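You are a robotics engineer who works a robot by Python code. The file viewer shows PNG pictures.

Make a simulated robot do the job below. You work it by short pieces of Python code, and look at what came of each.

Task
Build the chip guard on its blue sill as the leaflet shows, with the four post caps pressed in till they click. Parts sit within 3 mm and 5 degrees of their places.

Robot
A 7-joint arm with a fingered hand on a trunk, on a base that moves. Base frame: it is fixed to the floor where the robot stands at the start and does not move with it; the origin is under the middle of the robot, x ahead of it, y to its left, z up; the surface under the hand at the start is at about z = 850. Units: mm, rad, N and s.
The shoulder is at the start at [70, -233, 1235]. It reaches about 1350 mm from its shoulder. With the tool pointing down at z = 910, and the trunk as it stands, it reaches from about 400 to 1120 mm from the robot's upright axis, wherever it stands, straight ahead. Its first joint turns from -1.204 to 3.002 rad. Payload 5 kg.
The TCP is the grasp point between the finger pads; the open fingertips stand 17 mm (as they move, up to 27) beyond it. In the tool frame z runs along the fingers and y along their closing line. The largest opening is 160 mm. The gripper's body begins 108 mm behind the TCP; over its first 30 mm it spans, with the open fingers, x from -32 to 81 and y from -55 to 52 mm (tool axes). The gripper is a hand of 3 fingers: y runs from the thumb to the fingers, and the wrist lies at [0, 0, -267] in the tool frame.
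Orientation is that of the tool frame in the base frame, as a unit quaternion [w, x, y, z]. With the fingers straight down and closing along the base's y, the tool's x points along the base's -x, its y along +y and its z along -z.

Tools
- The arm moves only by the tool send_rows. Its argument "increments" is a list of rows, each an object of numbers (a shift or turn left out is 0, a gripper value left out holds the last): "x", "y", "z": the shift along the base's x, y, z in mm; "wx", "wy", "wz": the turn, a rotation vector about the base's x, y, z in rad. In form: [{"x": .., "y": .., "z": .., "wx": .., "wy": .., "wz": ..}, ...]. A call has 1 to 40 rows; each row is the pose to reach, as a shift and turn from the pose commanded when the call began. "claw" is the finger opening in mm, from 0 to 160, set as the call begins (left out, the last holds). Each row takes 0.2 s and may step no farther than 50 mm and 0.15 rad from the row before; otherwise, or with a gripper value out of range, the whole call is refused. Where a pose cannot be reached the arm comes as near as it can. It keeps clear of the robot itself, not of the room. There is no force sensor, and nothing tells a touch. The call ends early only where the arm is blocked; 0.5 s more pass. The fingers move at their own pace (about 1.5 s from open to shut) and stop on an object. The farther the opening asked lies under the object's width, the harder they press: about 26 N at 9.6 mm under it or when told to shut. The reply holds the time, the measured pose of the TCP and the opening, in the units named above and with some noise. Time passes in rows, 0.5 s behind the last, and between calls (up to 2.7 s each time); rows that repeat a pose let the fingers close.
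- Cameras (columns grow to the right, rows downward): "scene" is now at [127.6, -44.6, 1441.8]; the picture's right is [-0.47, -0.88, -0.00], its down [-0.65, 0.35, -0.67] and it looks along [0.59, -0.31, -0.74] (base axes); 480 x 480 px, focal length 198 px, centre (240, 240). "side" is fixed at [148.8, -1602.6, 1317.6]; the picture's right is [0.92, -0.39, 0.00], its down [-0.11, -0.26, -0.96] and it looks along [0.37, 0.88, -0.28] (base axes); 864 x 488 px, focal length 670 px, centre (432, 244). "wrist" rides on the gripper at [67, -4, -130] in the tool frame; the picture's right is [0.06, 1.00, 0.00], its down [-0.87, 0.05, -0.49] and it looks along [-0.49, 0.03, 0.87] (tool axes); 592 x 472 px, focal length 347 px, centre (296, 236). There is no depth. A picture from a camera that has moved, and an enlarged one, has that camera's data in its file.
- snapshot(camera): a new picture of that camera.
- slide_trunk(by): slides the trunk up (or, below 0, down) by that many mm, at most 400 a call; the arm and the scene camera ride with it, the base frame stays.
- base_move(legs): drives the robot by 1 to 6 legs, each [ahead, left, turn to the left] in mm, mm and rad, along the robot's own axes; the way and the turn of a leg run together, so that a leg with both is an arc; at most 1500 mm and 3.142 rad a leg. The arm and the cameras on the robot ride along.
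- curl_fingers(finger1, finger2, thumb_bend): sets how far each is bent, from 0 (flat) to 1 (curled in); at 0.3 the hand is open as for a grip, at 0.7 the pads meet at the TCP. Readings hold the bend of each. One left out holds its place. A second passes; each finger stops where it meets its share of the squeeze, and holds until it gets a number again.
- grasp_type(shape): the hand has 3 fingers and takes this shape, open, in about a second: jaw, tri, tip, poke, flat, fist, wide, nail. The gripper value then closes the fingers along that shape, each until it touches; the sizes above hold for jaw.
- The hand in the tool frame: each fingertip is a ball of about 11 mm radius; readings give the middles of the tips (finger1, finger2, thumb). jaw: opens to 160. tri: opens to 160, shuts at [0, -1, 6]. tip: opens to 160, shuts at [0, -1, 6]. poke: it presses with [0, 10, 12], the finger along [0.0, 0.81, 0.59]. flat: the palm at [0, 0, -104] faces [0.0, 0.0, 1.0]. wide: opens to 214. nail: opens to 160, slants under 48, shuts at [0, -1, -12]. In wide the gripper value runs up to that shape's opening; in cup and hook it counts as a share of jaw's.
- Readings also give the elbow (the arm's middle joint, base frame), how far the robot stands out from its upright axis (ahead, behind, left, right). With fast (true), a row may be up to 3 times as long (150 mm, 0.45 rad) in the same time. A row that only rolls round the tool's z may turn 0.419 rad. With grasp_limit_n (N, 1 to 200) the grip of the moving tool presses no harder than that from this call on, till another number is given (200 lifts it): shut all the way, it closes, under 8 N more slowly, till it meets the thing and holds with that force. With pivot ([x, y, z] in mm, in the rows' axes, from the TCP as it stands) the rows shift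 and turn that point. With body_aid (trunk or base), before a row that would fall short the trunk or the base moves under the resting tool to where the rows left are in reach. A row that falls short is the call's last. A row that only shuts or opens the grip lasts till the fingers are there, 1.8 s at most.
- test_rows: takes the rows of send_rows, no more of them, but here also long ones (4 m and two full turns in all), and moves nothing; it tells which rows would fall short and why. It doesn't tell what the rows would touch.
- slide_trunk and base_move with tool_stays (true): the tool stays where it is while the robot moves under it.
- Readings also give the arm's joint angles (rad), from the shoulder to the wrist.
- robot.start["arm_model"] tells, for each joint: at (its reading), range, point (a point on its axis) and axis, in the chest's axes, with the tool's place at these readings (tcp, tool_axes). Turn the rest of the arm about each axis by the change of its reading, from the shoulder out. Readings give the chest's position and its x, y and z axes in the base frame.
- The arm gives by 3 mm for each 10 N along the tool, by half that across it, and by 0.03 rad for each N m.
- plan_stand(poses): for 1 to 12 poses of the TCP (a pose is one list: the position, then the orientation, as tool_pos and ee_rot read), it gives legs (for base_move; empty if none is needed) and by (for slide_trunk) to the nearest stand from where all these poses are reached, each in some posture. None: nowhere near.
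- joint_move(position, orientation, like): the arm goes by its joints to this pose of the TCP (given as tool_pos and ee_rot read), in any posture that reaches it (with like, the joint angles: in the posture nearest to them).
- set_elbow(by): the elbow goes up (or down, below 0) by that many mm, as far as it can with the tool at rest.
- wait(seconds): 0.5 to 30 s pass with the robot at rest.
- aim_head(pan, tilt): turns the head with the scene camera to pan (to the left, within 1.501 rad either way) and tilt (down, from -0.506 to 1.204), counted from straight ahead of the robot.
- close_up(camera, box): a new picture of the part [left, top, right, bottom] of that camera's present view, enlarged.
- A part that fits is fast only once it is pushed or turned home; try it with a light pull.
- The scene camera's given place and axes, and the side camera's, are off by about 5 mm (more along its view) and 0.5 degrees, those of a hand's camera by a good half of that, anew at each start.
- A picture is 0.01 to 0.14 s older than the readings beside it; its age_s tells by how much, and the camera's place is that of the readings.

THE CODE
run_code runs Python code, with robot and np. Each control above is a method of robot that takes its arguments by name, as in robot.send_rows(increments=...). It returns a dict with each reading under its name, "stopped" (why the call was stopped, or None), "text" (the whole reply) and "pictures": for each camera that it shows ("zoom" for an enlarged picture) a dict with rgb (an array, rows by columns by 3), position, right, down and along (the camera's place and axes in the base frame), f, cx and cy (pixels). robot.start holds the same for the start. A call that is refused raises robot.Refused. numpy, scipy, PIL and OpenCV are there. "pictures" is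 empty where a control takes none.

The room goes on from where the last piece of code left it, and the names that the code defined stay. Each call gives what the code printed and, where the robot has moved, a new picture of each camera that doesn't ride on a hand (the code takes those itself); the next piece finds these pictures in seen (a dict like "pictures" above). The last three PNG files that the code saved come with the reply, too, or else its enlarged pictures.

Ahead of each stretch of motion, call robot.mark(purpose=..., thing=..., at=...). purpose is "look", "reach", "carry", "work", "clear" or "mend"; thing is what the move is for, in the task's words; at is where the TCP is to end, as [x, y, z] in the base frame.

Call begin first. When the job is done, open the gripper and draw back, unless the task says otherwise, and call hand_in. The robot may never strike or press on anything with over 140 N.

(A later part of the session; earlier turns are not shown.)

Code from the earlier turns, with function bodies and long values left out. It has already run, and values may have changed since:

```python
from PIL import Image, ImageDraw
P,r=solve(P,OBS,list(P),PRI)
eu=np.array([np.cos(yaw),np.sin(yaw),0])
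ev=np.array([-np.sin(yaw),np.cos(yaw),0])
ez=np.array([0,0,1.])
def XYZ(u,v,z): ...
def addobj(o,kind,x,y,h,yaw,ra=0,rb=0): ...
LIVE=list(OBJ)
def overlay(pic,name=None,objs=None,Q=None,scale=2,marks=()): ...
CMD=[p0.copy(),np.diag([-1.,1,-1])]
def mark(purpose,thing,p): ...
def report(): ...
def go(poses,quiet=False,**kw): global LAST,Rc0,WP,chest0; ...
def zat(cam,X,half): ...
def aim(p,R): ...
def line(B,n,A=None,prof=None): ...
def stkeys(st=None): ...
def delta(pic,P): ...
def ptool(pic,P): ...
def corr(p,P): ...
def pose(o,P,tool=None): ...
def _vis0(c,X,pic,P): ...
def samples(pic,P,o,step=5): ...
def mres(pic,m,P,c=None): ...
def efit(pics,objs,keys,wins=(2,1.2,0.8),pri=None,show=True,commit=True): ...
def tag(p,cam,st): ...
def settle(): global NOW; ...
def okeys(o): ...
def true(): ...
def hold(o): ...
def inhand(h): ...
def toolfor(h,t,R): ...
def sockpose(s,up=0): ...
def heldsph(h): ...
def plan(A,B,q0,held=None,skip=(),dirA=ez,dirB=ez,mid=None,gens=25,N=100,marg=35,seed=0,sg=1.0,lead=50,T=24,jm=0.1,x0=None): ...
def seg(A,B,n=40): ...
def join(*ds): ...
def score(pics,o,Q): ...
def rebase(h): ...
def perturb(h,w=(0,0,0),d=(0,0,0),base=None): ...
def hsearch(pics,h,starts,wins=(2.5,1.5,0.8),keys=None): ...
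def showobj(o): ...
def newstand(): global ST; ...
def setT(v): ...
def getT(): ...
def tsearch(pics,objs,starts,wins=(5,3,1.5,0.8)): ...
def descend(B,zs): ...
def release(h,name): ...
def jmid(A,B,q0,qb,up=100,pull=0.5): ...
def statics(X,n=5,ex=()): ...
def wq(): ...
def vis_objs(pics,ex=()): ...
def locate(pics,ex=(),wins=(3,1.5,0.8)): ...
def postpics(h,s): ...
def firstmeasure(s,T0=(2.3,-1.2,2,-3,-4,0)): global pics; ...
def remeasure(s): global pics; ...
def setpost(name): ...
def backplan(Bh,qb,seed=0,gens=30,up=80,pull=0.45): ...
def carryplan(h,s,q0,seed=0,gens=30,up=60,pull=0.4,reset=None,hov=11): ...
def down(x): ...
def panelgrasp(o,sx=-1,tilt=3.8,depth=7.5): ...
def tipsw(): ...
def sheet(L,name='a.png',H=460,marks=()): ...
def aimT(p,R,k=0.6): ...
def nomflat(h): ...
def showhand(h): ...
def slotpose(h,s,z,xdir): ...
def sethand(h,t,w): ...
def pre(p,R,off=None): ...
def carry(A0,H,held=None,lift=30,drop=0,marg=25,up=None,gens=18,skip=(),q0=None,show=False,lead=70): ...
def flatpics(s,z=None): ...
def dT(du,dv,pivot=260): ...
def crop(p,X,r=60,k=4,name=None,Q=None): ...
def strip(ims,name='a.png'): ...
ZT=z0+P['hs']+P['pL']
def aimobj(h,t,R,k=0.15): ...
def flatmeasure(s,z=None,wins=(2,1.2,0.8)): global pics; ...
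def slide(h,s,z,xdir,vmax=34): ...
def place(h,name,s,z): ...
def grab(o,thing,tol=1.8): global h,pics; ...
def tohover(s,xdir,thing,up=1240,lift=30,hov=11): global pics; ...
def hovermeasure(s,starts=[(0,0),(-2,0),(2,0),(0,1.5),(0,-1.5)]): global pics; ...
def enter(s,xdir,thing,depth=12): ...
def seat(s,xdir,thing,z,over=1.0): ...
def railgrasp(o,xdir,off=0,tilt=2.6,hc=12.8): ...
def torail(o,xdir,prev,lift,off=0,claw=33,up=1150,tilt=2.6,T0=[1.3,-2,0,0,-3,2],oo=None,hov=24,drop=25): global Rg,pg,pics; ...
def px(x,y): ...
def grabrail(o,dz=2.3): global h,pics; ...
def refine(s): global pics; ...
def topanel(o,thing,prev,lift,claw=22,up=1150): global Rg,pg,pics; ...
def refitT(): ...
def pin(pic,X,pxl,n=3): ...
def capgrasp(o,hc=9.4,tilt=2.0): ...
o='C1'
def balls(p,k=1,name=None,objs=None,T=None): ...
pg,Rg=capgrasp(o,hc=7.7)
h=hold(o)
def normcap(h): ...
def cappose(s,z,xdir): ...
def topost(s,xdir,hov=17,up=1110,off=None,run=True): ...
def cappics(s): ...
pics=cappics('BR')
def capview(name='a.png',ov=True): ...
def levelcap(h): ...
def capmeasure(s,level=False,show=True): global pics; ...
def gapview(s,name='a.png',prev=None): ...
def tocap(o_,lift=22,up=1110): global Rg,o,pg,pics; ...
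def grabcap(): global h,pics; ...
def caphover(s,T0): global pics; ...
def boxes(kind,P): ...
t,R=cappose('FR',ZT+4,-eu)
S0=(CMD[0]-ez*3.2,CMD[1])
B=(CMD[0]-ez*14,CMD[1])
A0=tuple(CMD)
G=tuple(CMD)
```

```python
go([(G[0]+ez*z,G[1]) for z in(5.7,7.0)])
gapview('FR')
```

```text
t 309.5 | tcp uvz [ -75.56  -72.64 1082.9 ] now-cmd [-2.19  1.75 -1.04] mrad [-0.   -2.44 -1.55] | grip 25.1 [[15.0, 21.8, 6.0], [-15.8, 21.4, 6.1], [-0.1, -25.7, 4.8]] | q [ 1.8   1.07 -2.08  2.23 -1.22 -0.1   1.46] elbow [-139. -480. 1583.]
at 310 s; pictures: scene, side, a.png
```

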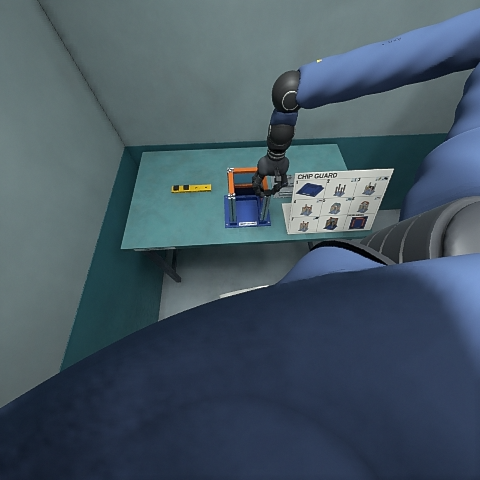

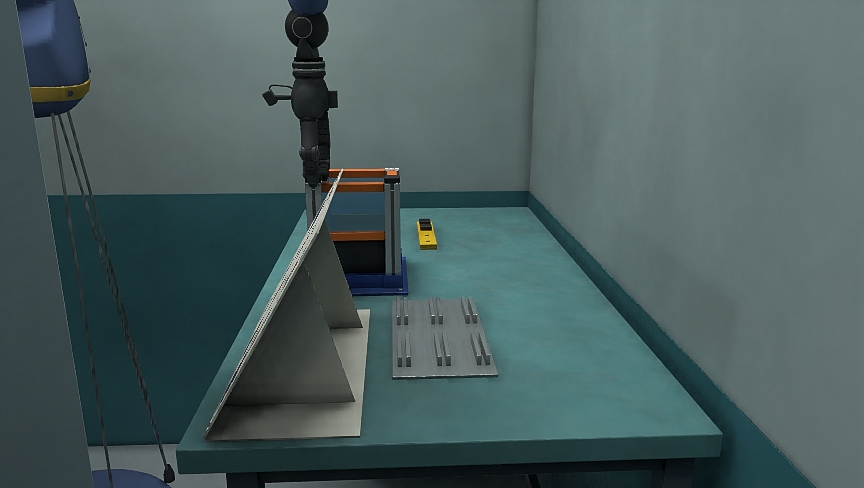

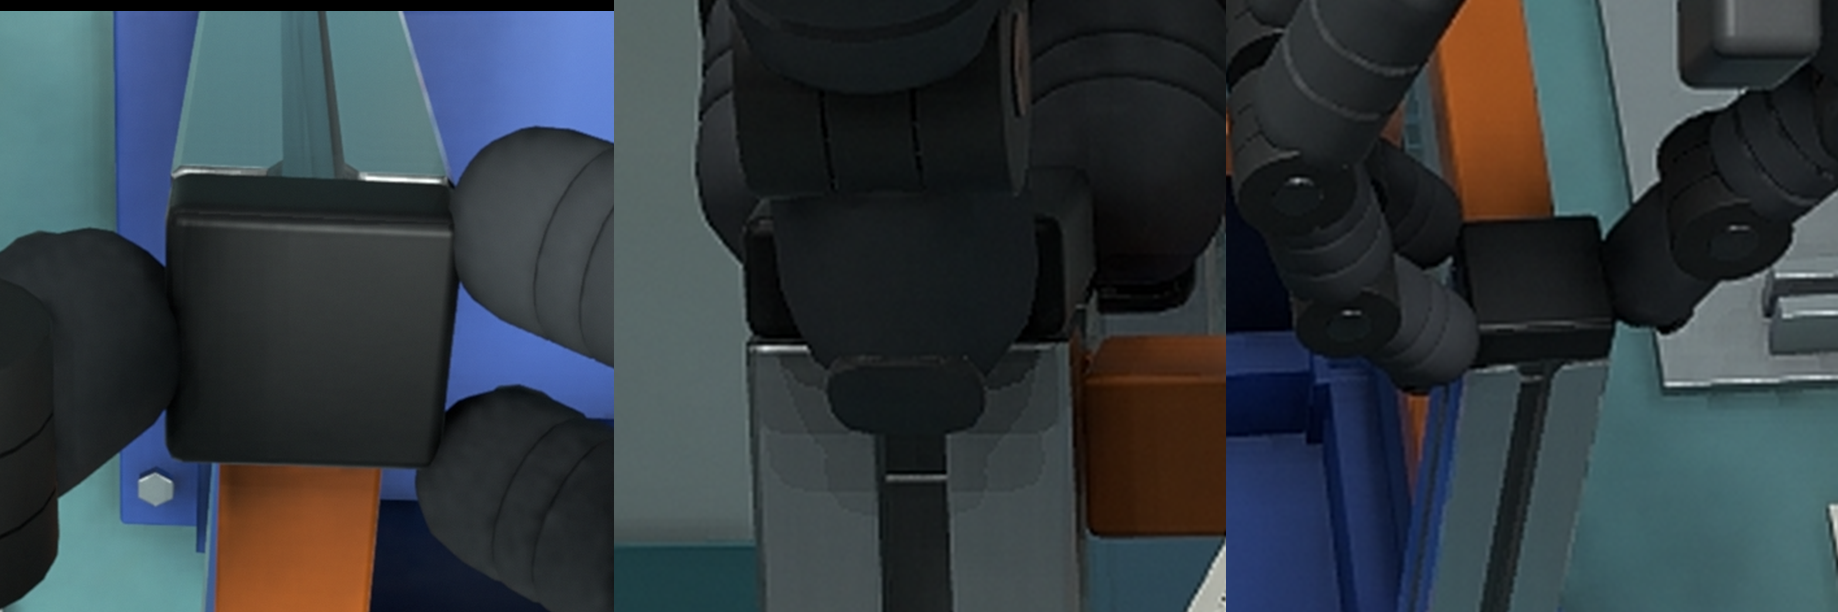

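```python
mark('work','post cap',G[0]+ez*2);go([(G[0]+ez*z,G[1]) for z in(4.0,1.8)],quiet=True)
def placecap(s):
    X=pose(s,P)[0];addobj('c'+s,'cap',X[0],X[1],ZT+0.6-P['z0'],P['S_yaw']);LIVE[LIVE.index(h)]='c'+s
placecap('FR')
tocap('C3',lift=24,up=1125)
tp,tR=true();a=zat('wrist',pose(o,P)[0]+ez*6,70);b=zat('side',XYZ(0,0,1040),50)
sheet([pics[0],a,b],H=440)
```

```text
rows 17 ikerr 0.0 jmargin [1.11 0.52 0.34 0.28 0.2  1.69 1.54] arm clr 248 hand 5 body 367 held  qend [ 1.52  0.12 -2.22  1.02 -0.98  0.32 -0.23]
t 316.0 | tcp uvz [158.66 326.33 900.99] now-cmd [-2.29 -0.95  0.83] mrad [ 0.38 -4.19 -1.57] | grip 41.4 [[14.8, 30.9, 6.4], [-14.8, 31.3, 7.6], [0.2, -32.7, 5.0]] | q [ 1.52  0.14 -2.18  1.05 -1.    0.27 -0.24] elbow [ -36.    8. 1478.]
T scores [4.41 4.41 4.41 4.41 4.41] [ 1.23 -1.75 -0.11 -0.32 -3.29  0.65]
T [ 1.23 -1.74 -0.11 -0.46 -3.17  0.67] ['C3', 'C4', 'Y'] scores [3.94 4.15 5.14]
err [ 0.75 -2.37 24.22]
at 316 s; pictures: scene, side, a.png
```

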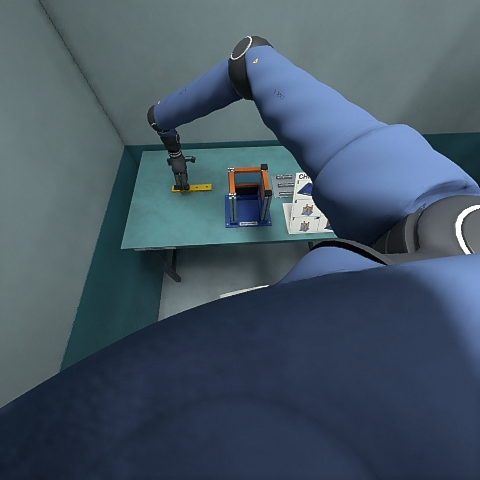

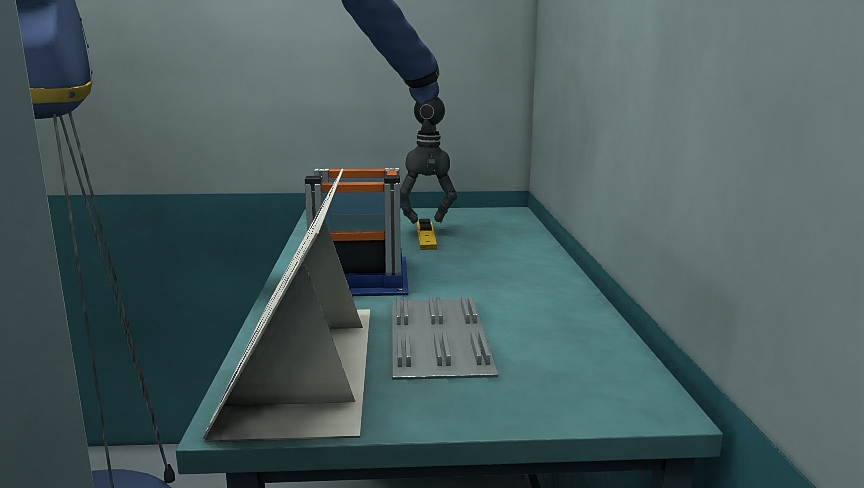

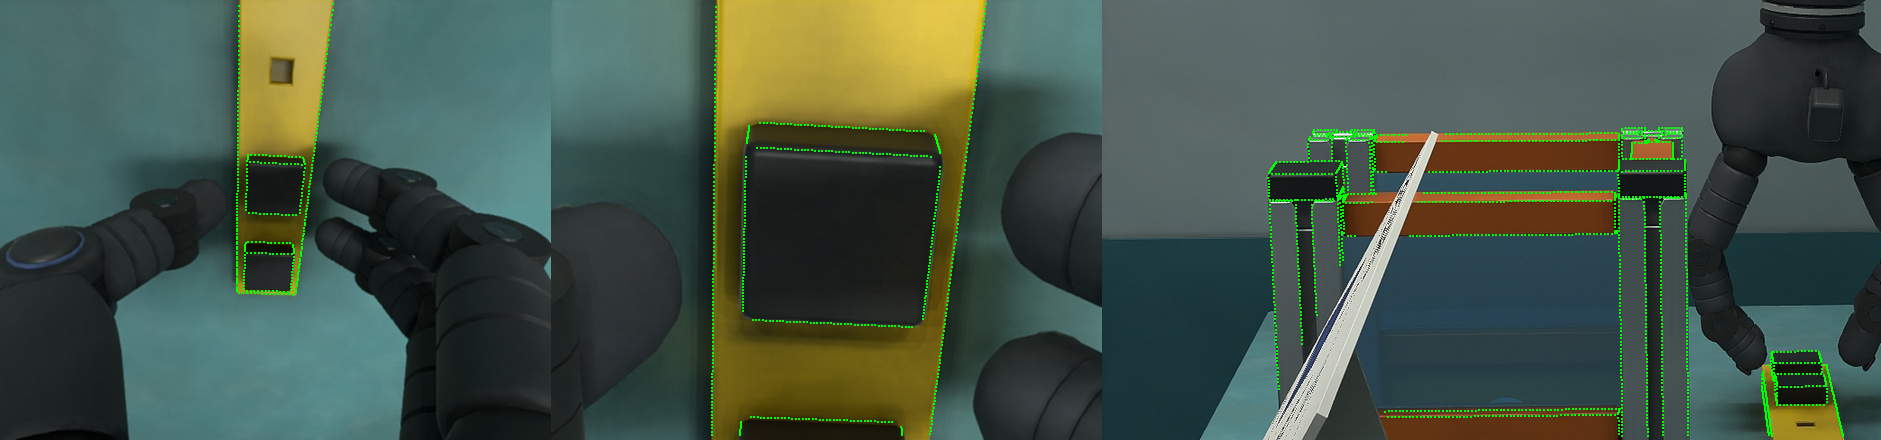

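```python
pg=pg+ez*0.6
s_=grabcap();assert s_>2.8
topost('BL',-ev,up=1100,off=0.3*eu+0.2*ev)
PEG=True
caphover('BL',[1.2,-2,-0.4,-2,0,1])
```

```text
t 317.1 | tcp uvz [157.87 329.58 877.06] now-cmd [-2.24  0.19  0.35] mrad [ 2.13  1.69 -1.54] | grip 41.4 [[14.8, 30.9, 6.4], [-14.8, 31.3, 7.6], [0.2, -32.7, 5.0]] | q [ 1.48  0.12 -2.19  0.99 -0.99  0.28 -0.26] elbow [ -42.   22. 1459.]
T [ 1.03 -2.63 -0.27  5.53 -7.23 -0.13] ['C3', 'C4', 'Y'] scores [4.19 4.13 5.09]
err [ 0.07 -0.03 -0.47]
t 318.2 | tcp uvz [157.5  329.47 877.05] now-cmd [-2.62  0.08  0.34] mrad [ 3.67  0.75 -3.52] | grip 29.0 [[14.7, 24.2, 5.6], [-14.9, 23.8, 5.5], [-0.7, -25.9, 3.7]] | q [ 1.48  0.12 -2.19  0.99 -0.99  0.29 -0.26] elbow [ -43.   17. 1462.]
T [ 1.54 -2.93  0.72  1.86 -0.74  2.11] ['C4', 'Y'] scores [4.06 5.14]
score 3.710057245913667
C3h in tool [ 0.44 -0.69 12.11] rot deg [ 2.38  0.3  -1.27]
C3h uvz [160.12 326.84 865.64] up-axis mrad [-0.  0.] yaw 1.44
rows 12 ikerr 0.0 jmargin [1.11 0.53 0.38 0.71 0.32 1.72 2.74] arm clr 241 hand 5 body 421 held [  0.  25.  52.  79. 106.  93.  64.  39.  24.  18.   9.   2.] qend [ 1.85  0.69 -2.15  1.8  -1.14  0.16 -0.13]
t 321.2 | tcp uvz [  71.78   73.81 1096.76] now-cmd [-2.67 -1.38  0.76] mrad [-3.19 -1.25 -2.31] | grip 26.5 [[15.5, 21.9, 6.0], [-14.8, 22.3, 6.5], [0.0, -24.1, 4.8]] | q [ 1.84  0.69 -2.14  1.8  -1.14  0.15 -0.12] elbow [ -50. -294. 1635.]
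T scores [2.97 2.94 2.96 2.98 2.6 ] [ 1.63 -1.65 -0.26 -2.85  0.46 -0.38]
T [ 1.66 -1.61 -0.35 -3.17  0.83 -0.66] ['S', 'tB', 'mL', 'tL', 'BL', 'FL', 'pL', 'gL', 'C4', 'Y'] scores [2.61 3.87 2.55 4.16 1.86 2.4  3.77 3.86 2.23 2.57]
score 4.585930099146255
C3h in tool [ 0.86 -0.76 12.31] rot deg [ 2.39  0.25 -2.9 ]
C3h uvz [  74.13   71.97 1084.08] up-axis mrad [-1.7   5.01] yaw 1.46
post [ 75.06  74.84 883.95]
at 321 s; pictures: scene, side, c.png, a.png, b.png
```

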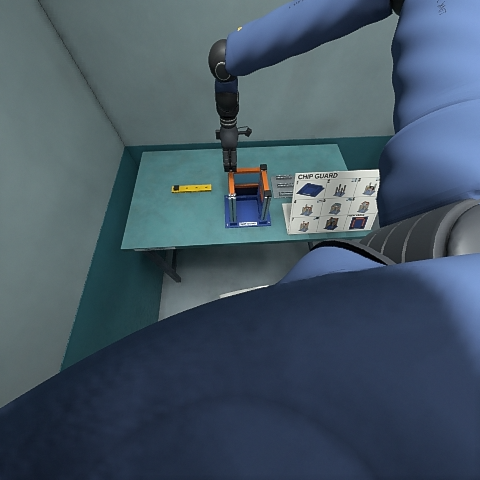

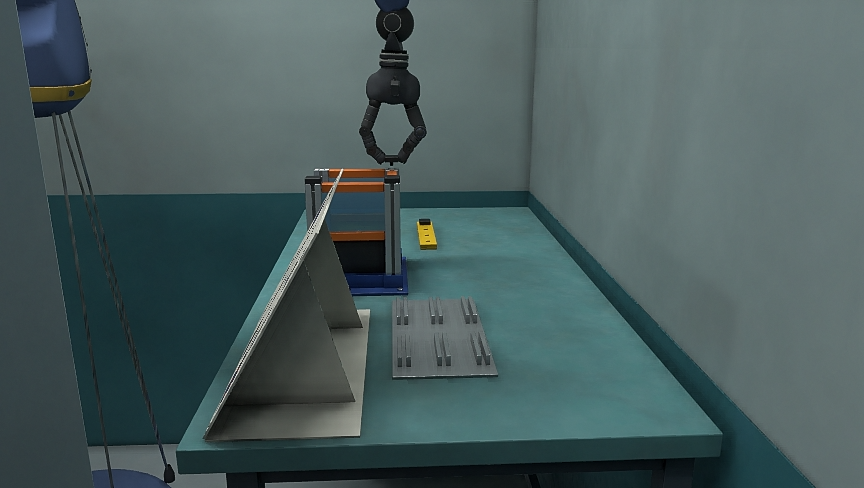

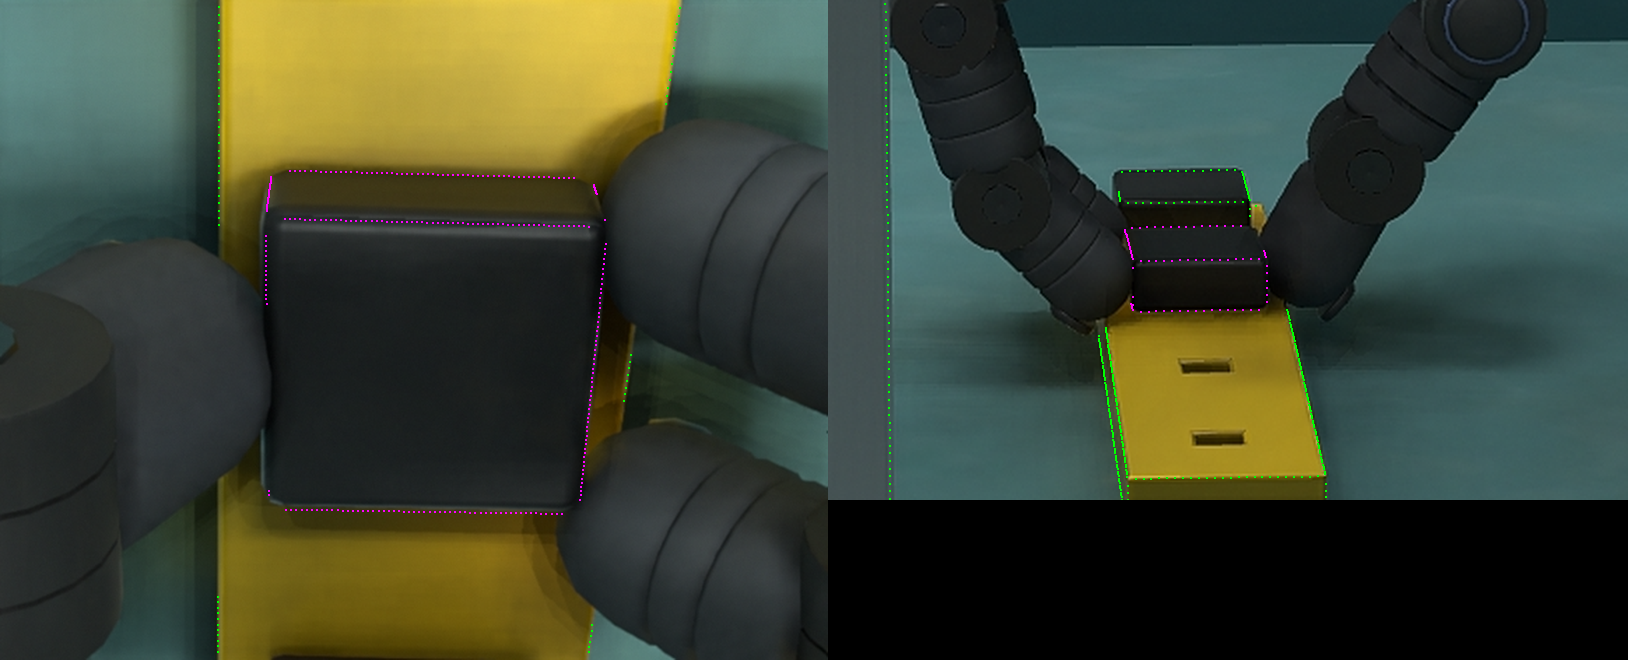

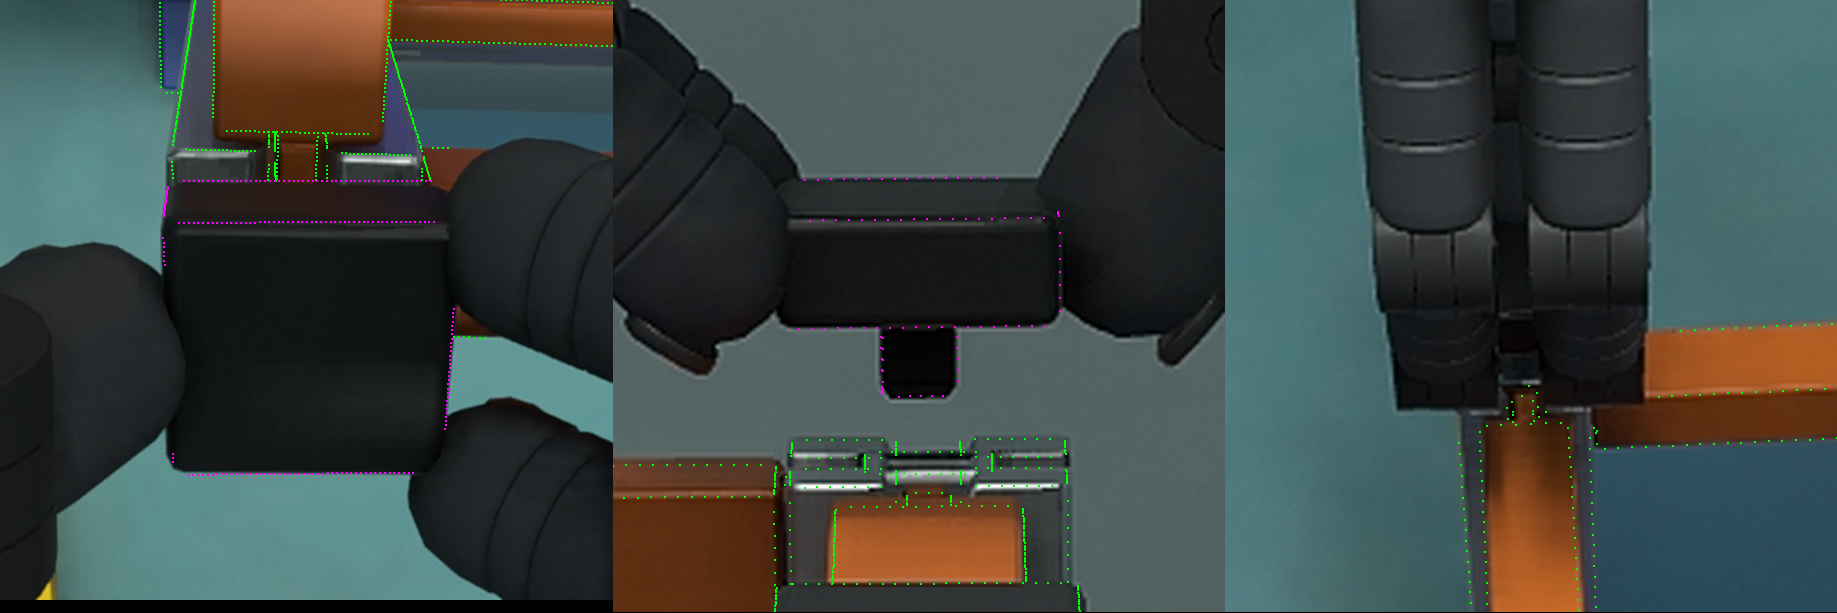

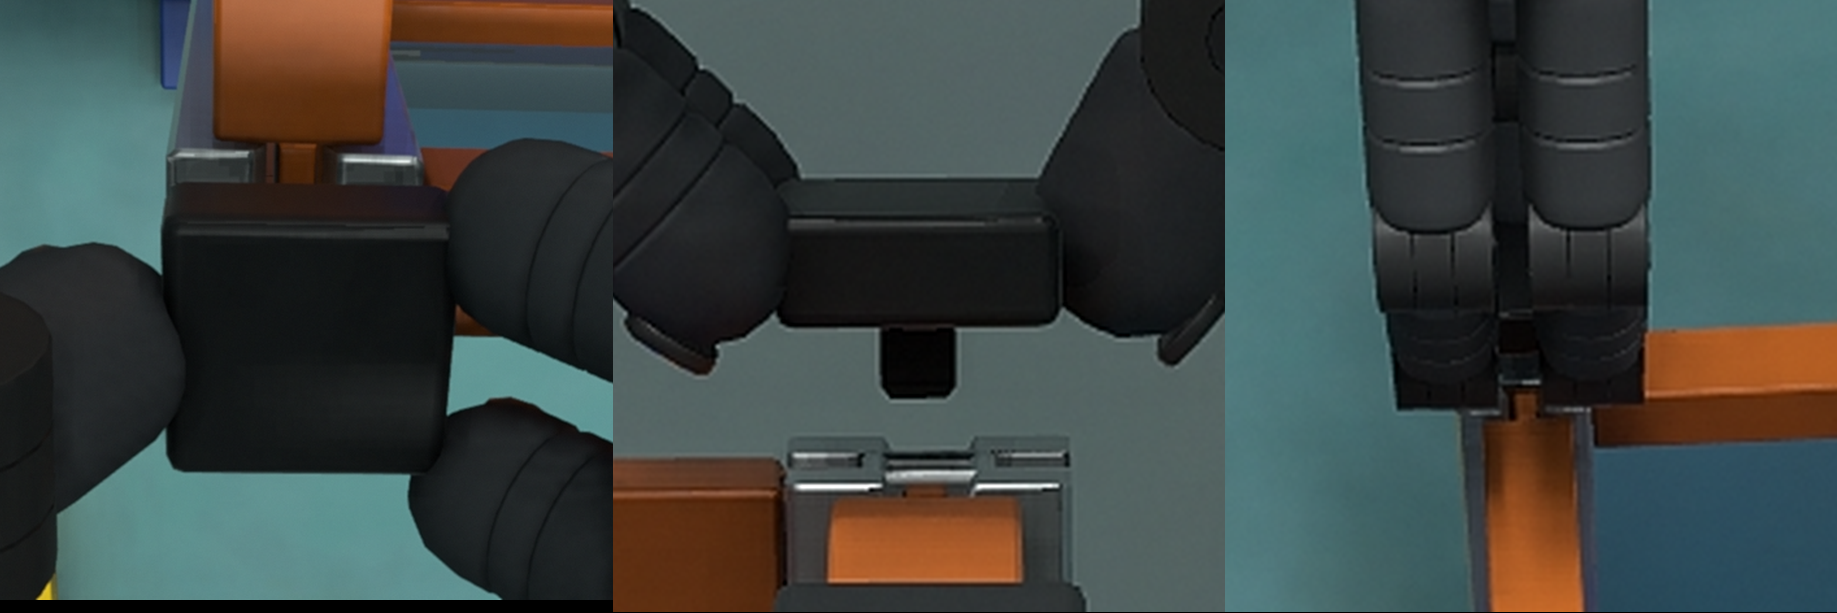

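```python
sethand(h,inhand(h)[0],[2.3,0.25,-2.4]);showobj(h)
t,R=cappose('BL',ZT+4.3,-ev);B=aimobj(h,t+0.1*eu-0.1*ev,R,k=0.3);mark('carry','post cap',B[0]);go(descend(B,[0.06,0.2,0.42,0.66,0.88,1.0]))
capmeasure('BL')
```

```text
C3h uvz [  74.13   71.97 1084.08] up-axis mrad [-0.13  5.15] yaw 0.96
t 323.2 | tcp uvz [  72.15   77.8  1082.71] now-cmd [-3.03  0.42 -0.54] mrad [0.38 1.77 0.47] | grip 26.5 [[15.5, 21.9, 6.0], [-14.8, 22.3, 6.5], [0.0, -24.1, 4.8]] | q [ 1.82  0.68 -2.14  1.79 -1.13  0.14 -0.11] elbow [ -45. -292. 1627.]
T [ 1.67 -1.85 -0.42 -4.44  1.28 -0.29] ['S', 'tB', 'mL', 'tL', 'BL', 'FL', 'pL', 'gL', 'C4', 'Y'] scores [2.71 4.12 2.41 4.86 2.37 2.34 3.66 3.97 2.3  1.85]
C3h in tool [ 0.87 -0.78 12.55] rot deg [ 2.3   0.26 -3.14]
C3h uvz [  74.54   75.8  1069.71] up-axis mrad [ 2.53 -1.3 ] yaw 0.88
score 4.11
at 323 s; pictures: scene, side, a.png, b.png
```

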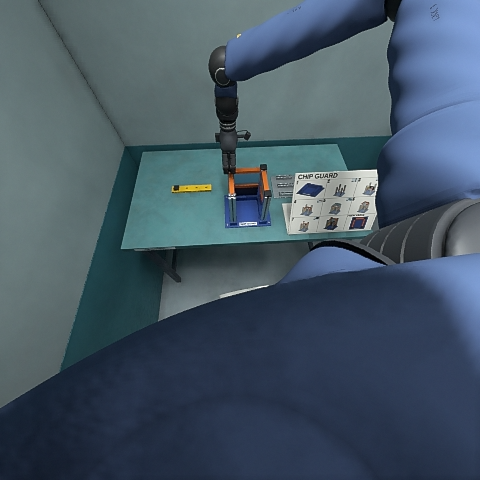

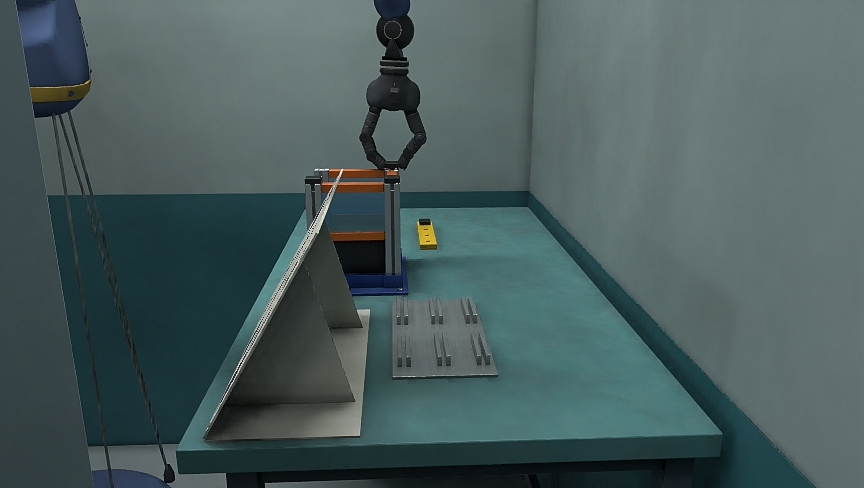

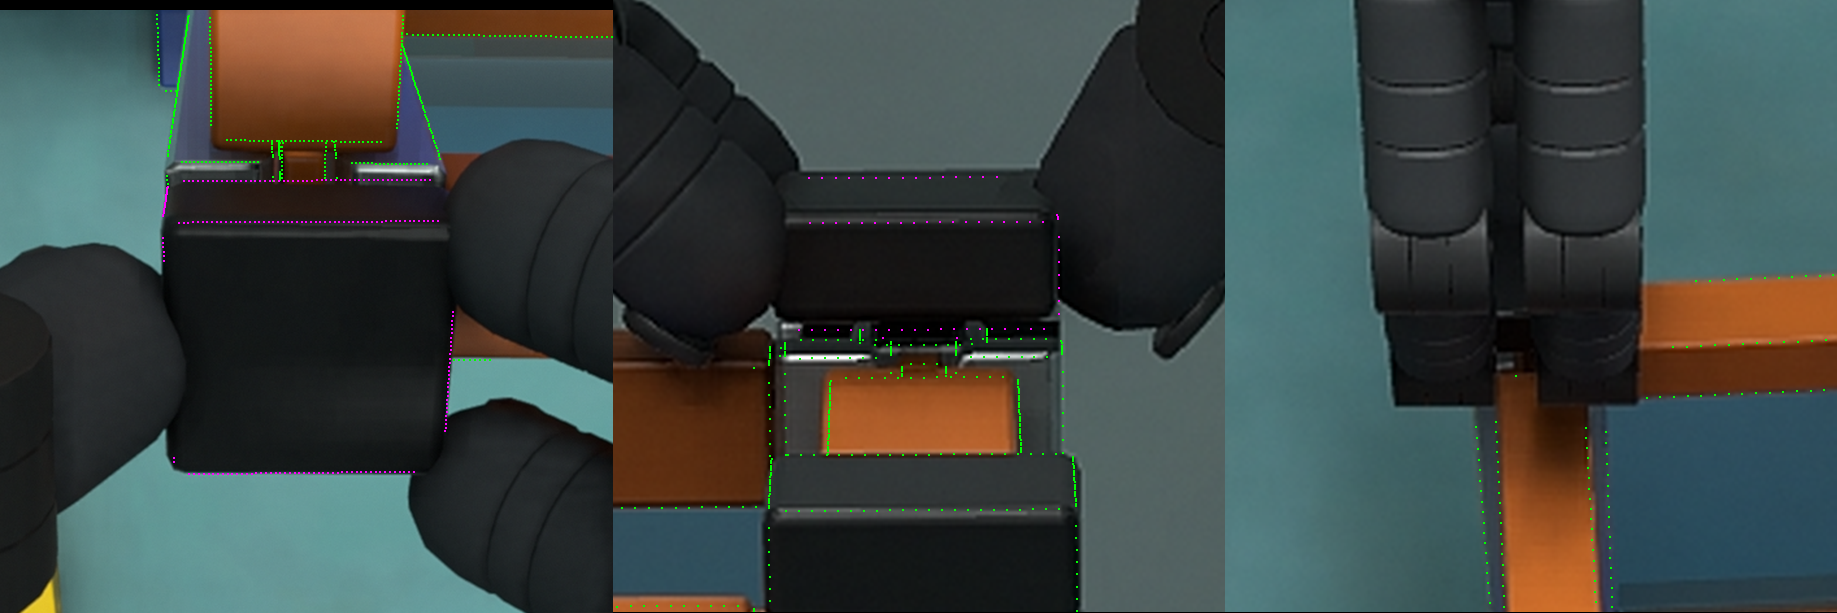

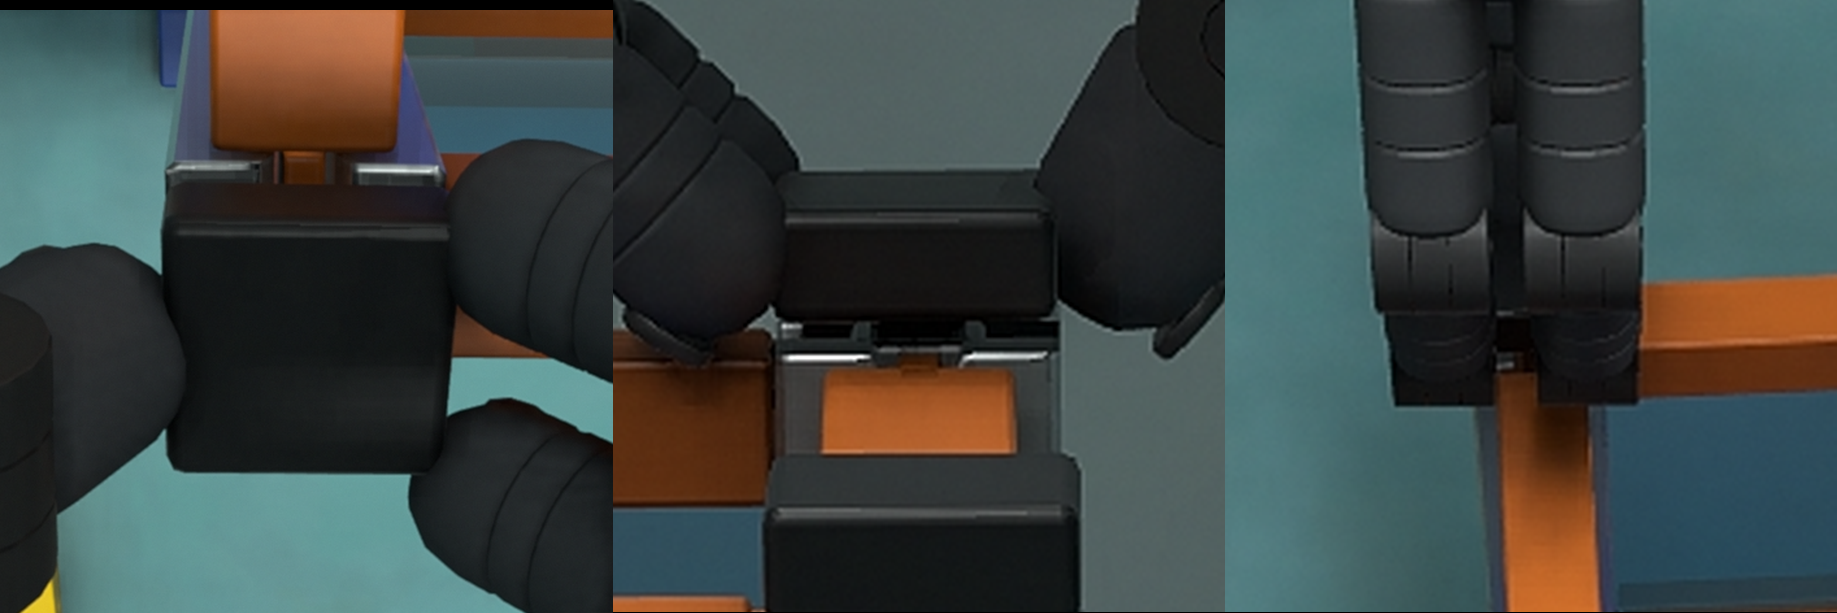

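```python
A0=tuple(CMD);G0=A0[0]+eu*0.3-ev*0.7;placecap('BL')
mark('clear','post cap',G0+ez*19)
go([A0]+[(G0+ez*z,A0[1]) for z in(7,15,19)],claw=37,quiet=True)
gapview('BL','a.png')
mark('work','post cap',G0+ez*11)
go([(G0+ez*z,A0[1]) for z in(19,18.5)],claw=0,quiet=True)
go([(G0+eu*0.2+ez*z,A0[1]) for z in(15.5,12,8,4,1,-0.8)])
gapview('BL','b.png')
```

```text
t 328.8 | tcp uvz [  71.63   77.33 1095.03] now-cmd [-4.05  0.64 12.59] mrad [-1.66 -3.07 -0.3 ] | grip 0.0 [[15.9, 3.9, 3.9], [-15.0, 4.2, 4.0], [-0.7, -3.8, 2.2]] | q [ 1.83  0.68 -2.14  1.79 -1.13  0.15 -0.12] elbow [ -48. -292. 1631.]
at 329 s; pictures: scene, side, a.png, b.png
```

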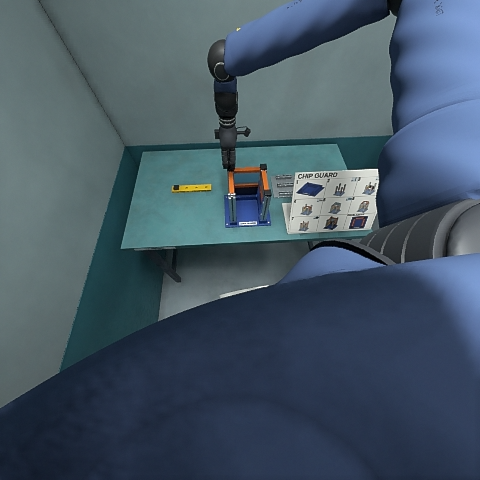

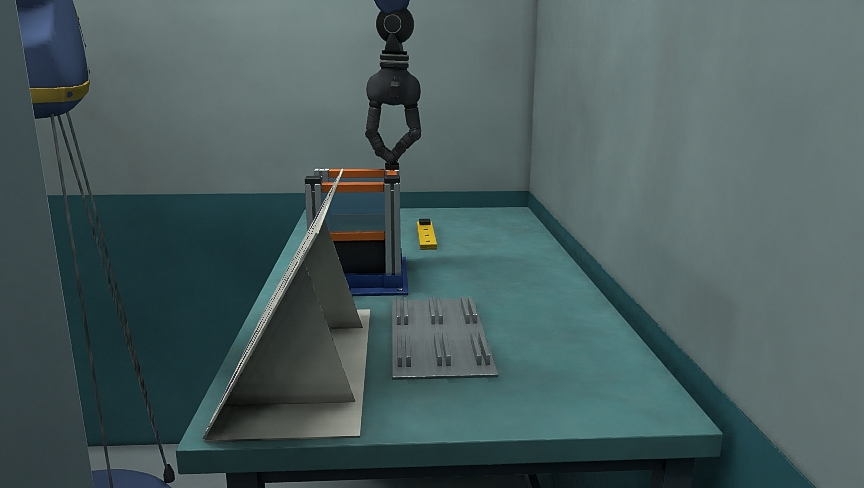

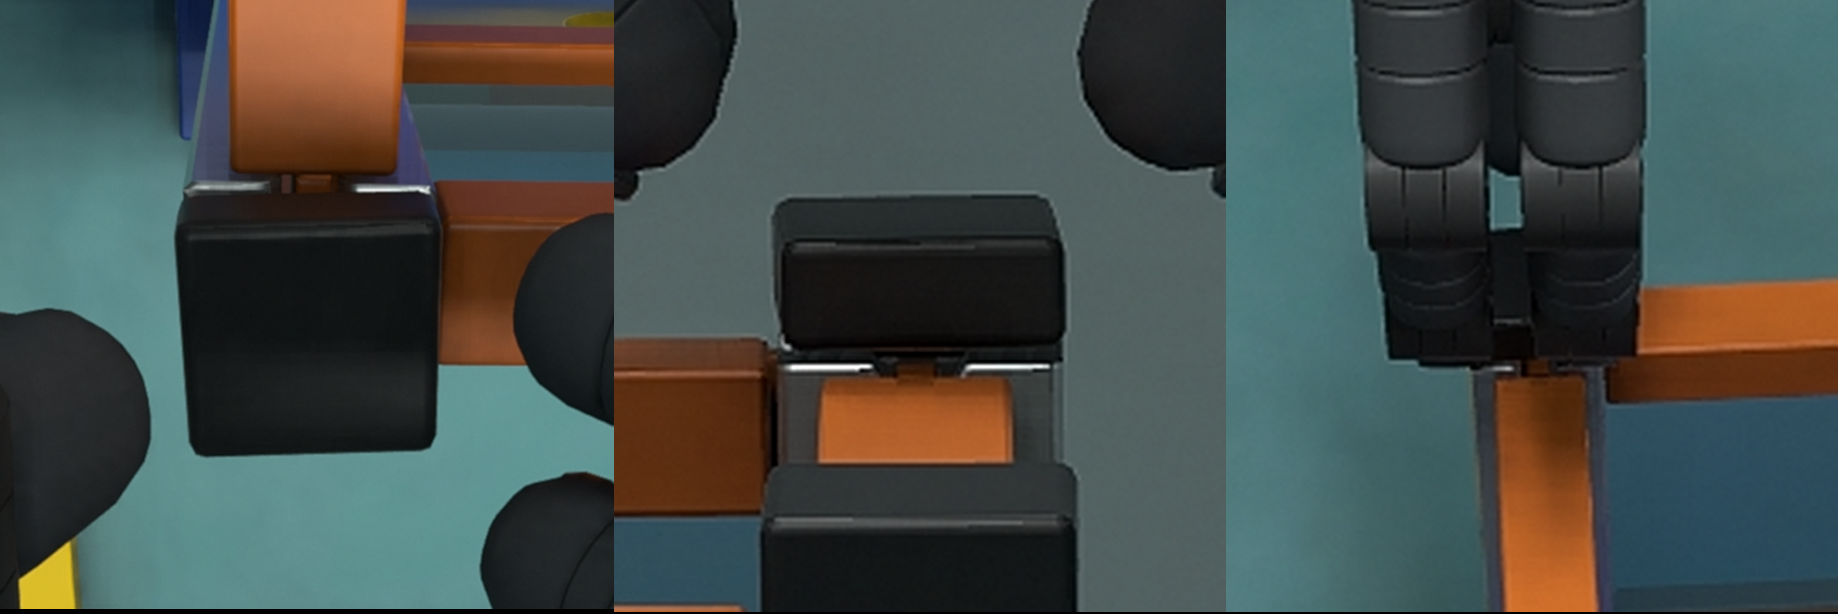

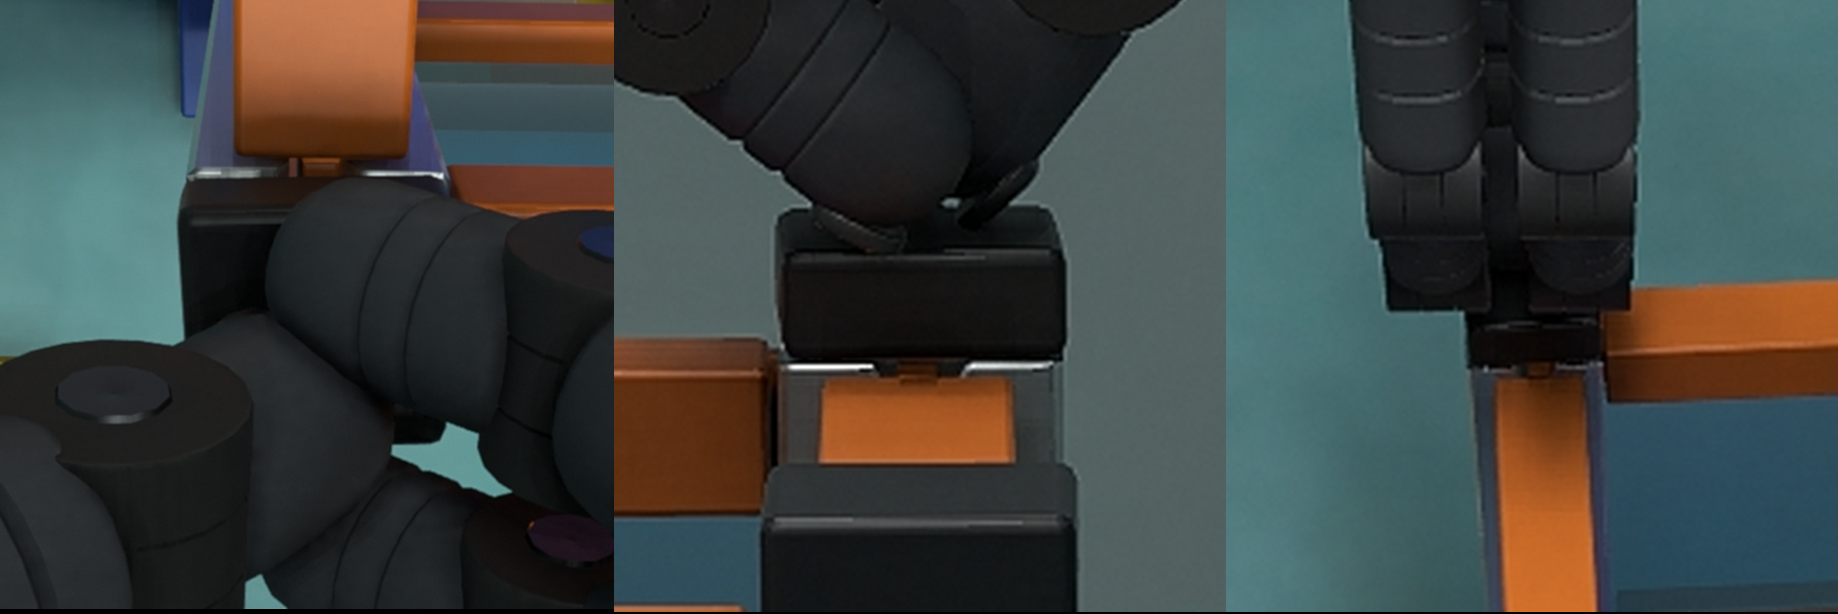

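```python
A0=tuple(CMD);mark('work','post cap',A0[0]+ez*5)
go([(A0[0]+ez*z,A0[1]) for z in(6.5,12.5,16)],quiet=True)
go([(A0[0]+ez*z,A0[1]) for z in(16.5,15,9,3.5,1.0)],claw=38)
pics=cappics('BL');L=locate(pics,ex=('cBL',),wins=(2,1.2,0.8))
def capfit(n,pics):
    res=[];P0=dict(P)
    for r in(0,2,4,-2,-4):
        P[n+'_yaw']=P0[n+'_yaw']+r
        Q,M=efit(pics,[n],[n+'_'+k for k in('x','y','h','yaw')],wins=(1.5,0.8),commit=False,show=False);res.append((score(pics,n,Q),Q))
    P.update(P0);s_,Q=max(res,key=lambda r:r[0])
    for k in('x','y','h','yaw'): P[n+'_'+k]=Q[n+'_'+k]
    print('score',round(s_,2),end=' ');showobj(n)
PEG=False;capfit('cBL',pics[5:])
strip([overlay(pics[5],scale=1.5),Image.fromarray(pics[5]['rgb']).resize((888,708),Image.LANCZOS)],'c.png')
go([tuple(CMD)],claw=0,grasp_limit_n=8)
G=tuple(CMD);go([(G[0]+ez*z,G[1]) for z in(2.0,4.0)])
gapview('BL','b.png')
```

```text
t 332.2 | tcp uvz [  72.91   76.34 1084.09] now-cmd [-2.76 -0.34  0.64] mrad [-1.28  1.33 -0.3 ] | grip 37.8 [[14.8, 29.4, 6.4], [-14.8, 28.6, 5.9], [-0.2, -31.5, 4.3]] | q [ 1.82  0.68 -2.15  1.79 -1.12  0.14 -0.12] elbow [ -49. -291. 1628.]
T [ 1.95 -0.85 -1.36 -3.1   1.31  1.17] ['S', 'tB', 'mL', 'tL', 'BL', 'FL', 'pL', 'gL', 'C4', 'Y'] scores [2.54 4.24 2.43 4.92 1.67 2.3  3.82 3.92 2.35 3.36]
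score 3.57 cBL uvz [  75.54   75.07 1067.51] up-axis mrad [0. 0.] yaw 1.47
t 333.6 | tcp uvz [  73.24   76.06 1084.02] now-cmd [-2.43 -0.62  0.57] mrad [-0.78  0.74 -0.64] | grip 26.0 [[15.5, 22.8, 6.0], [-15.2, 23.6, 6.4], [0.1, -25.1, 5.5]] | q [ 1.82  0.68 -2.15  1.79 -1.12  0.14 -0.12] elbow [ -47. -292. 1626.]
t 334.3 | tcp uvz [  73.46   76.24 1085.06] now-cmd [-2.22 -0.44 -2.38] mrad [-0.1   0.44  0.9 ] | grip 26.0 [[15.5, 22.8, 6.0], [-15.2, 23.6, 6.4], [0.1, -25.1, 5.5]] | q [ 1.83  0.68 -2.15  1.79 -1.13  0.14 -0.12] elbow [ -47. -293. 1627.]
at 334 s; pictures: scene, side, c.png, b.png
```

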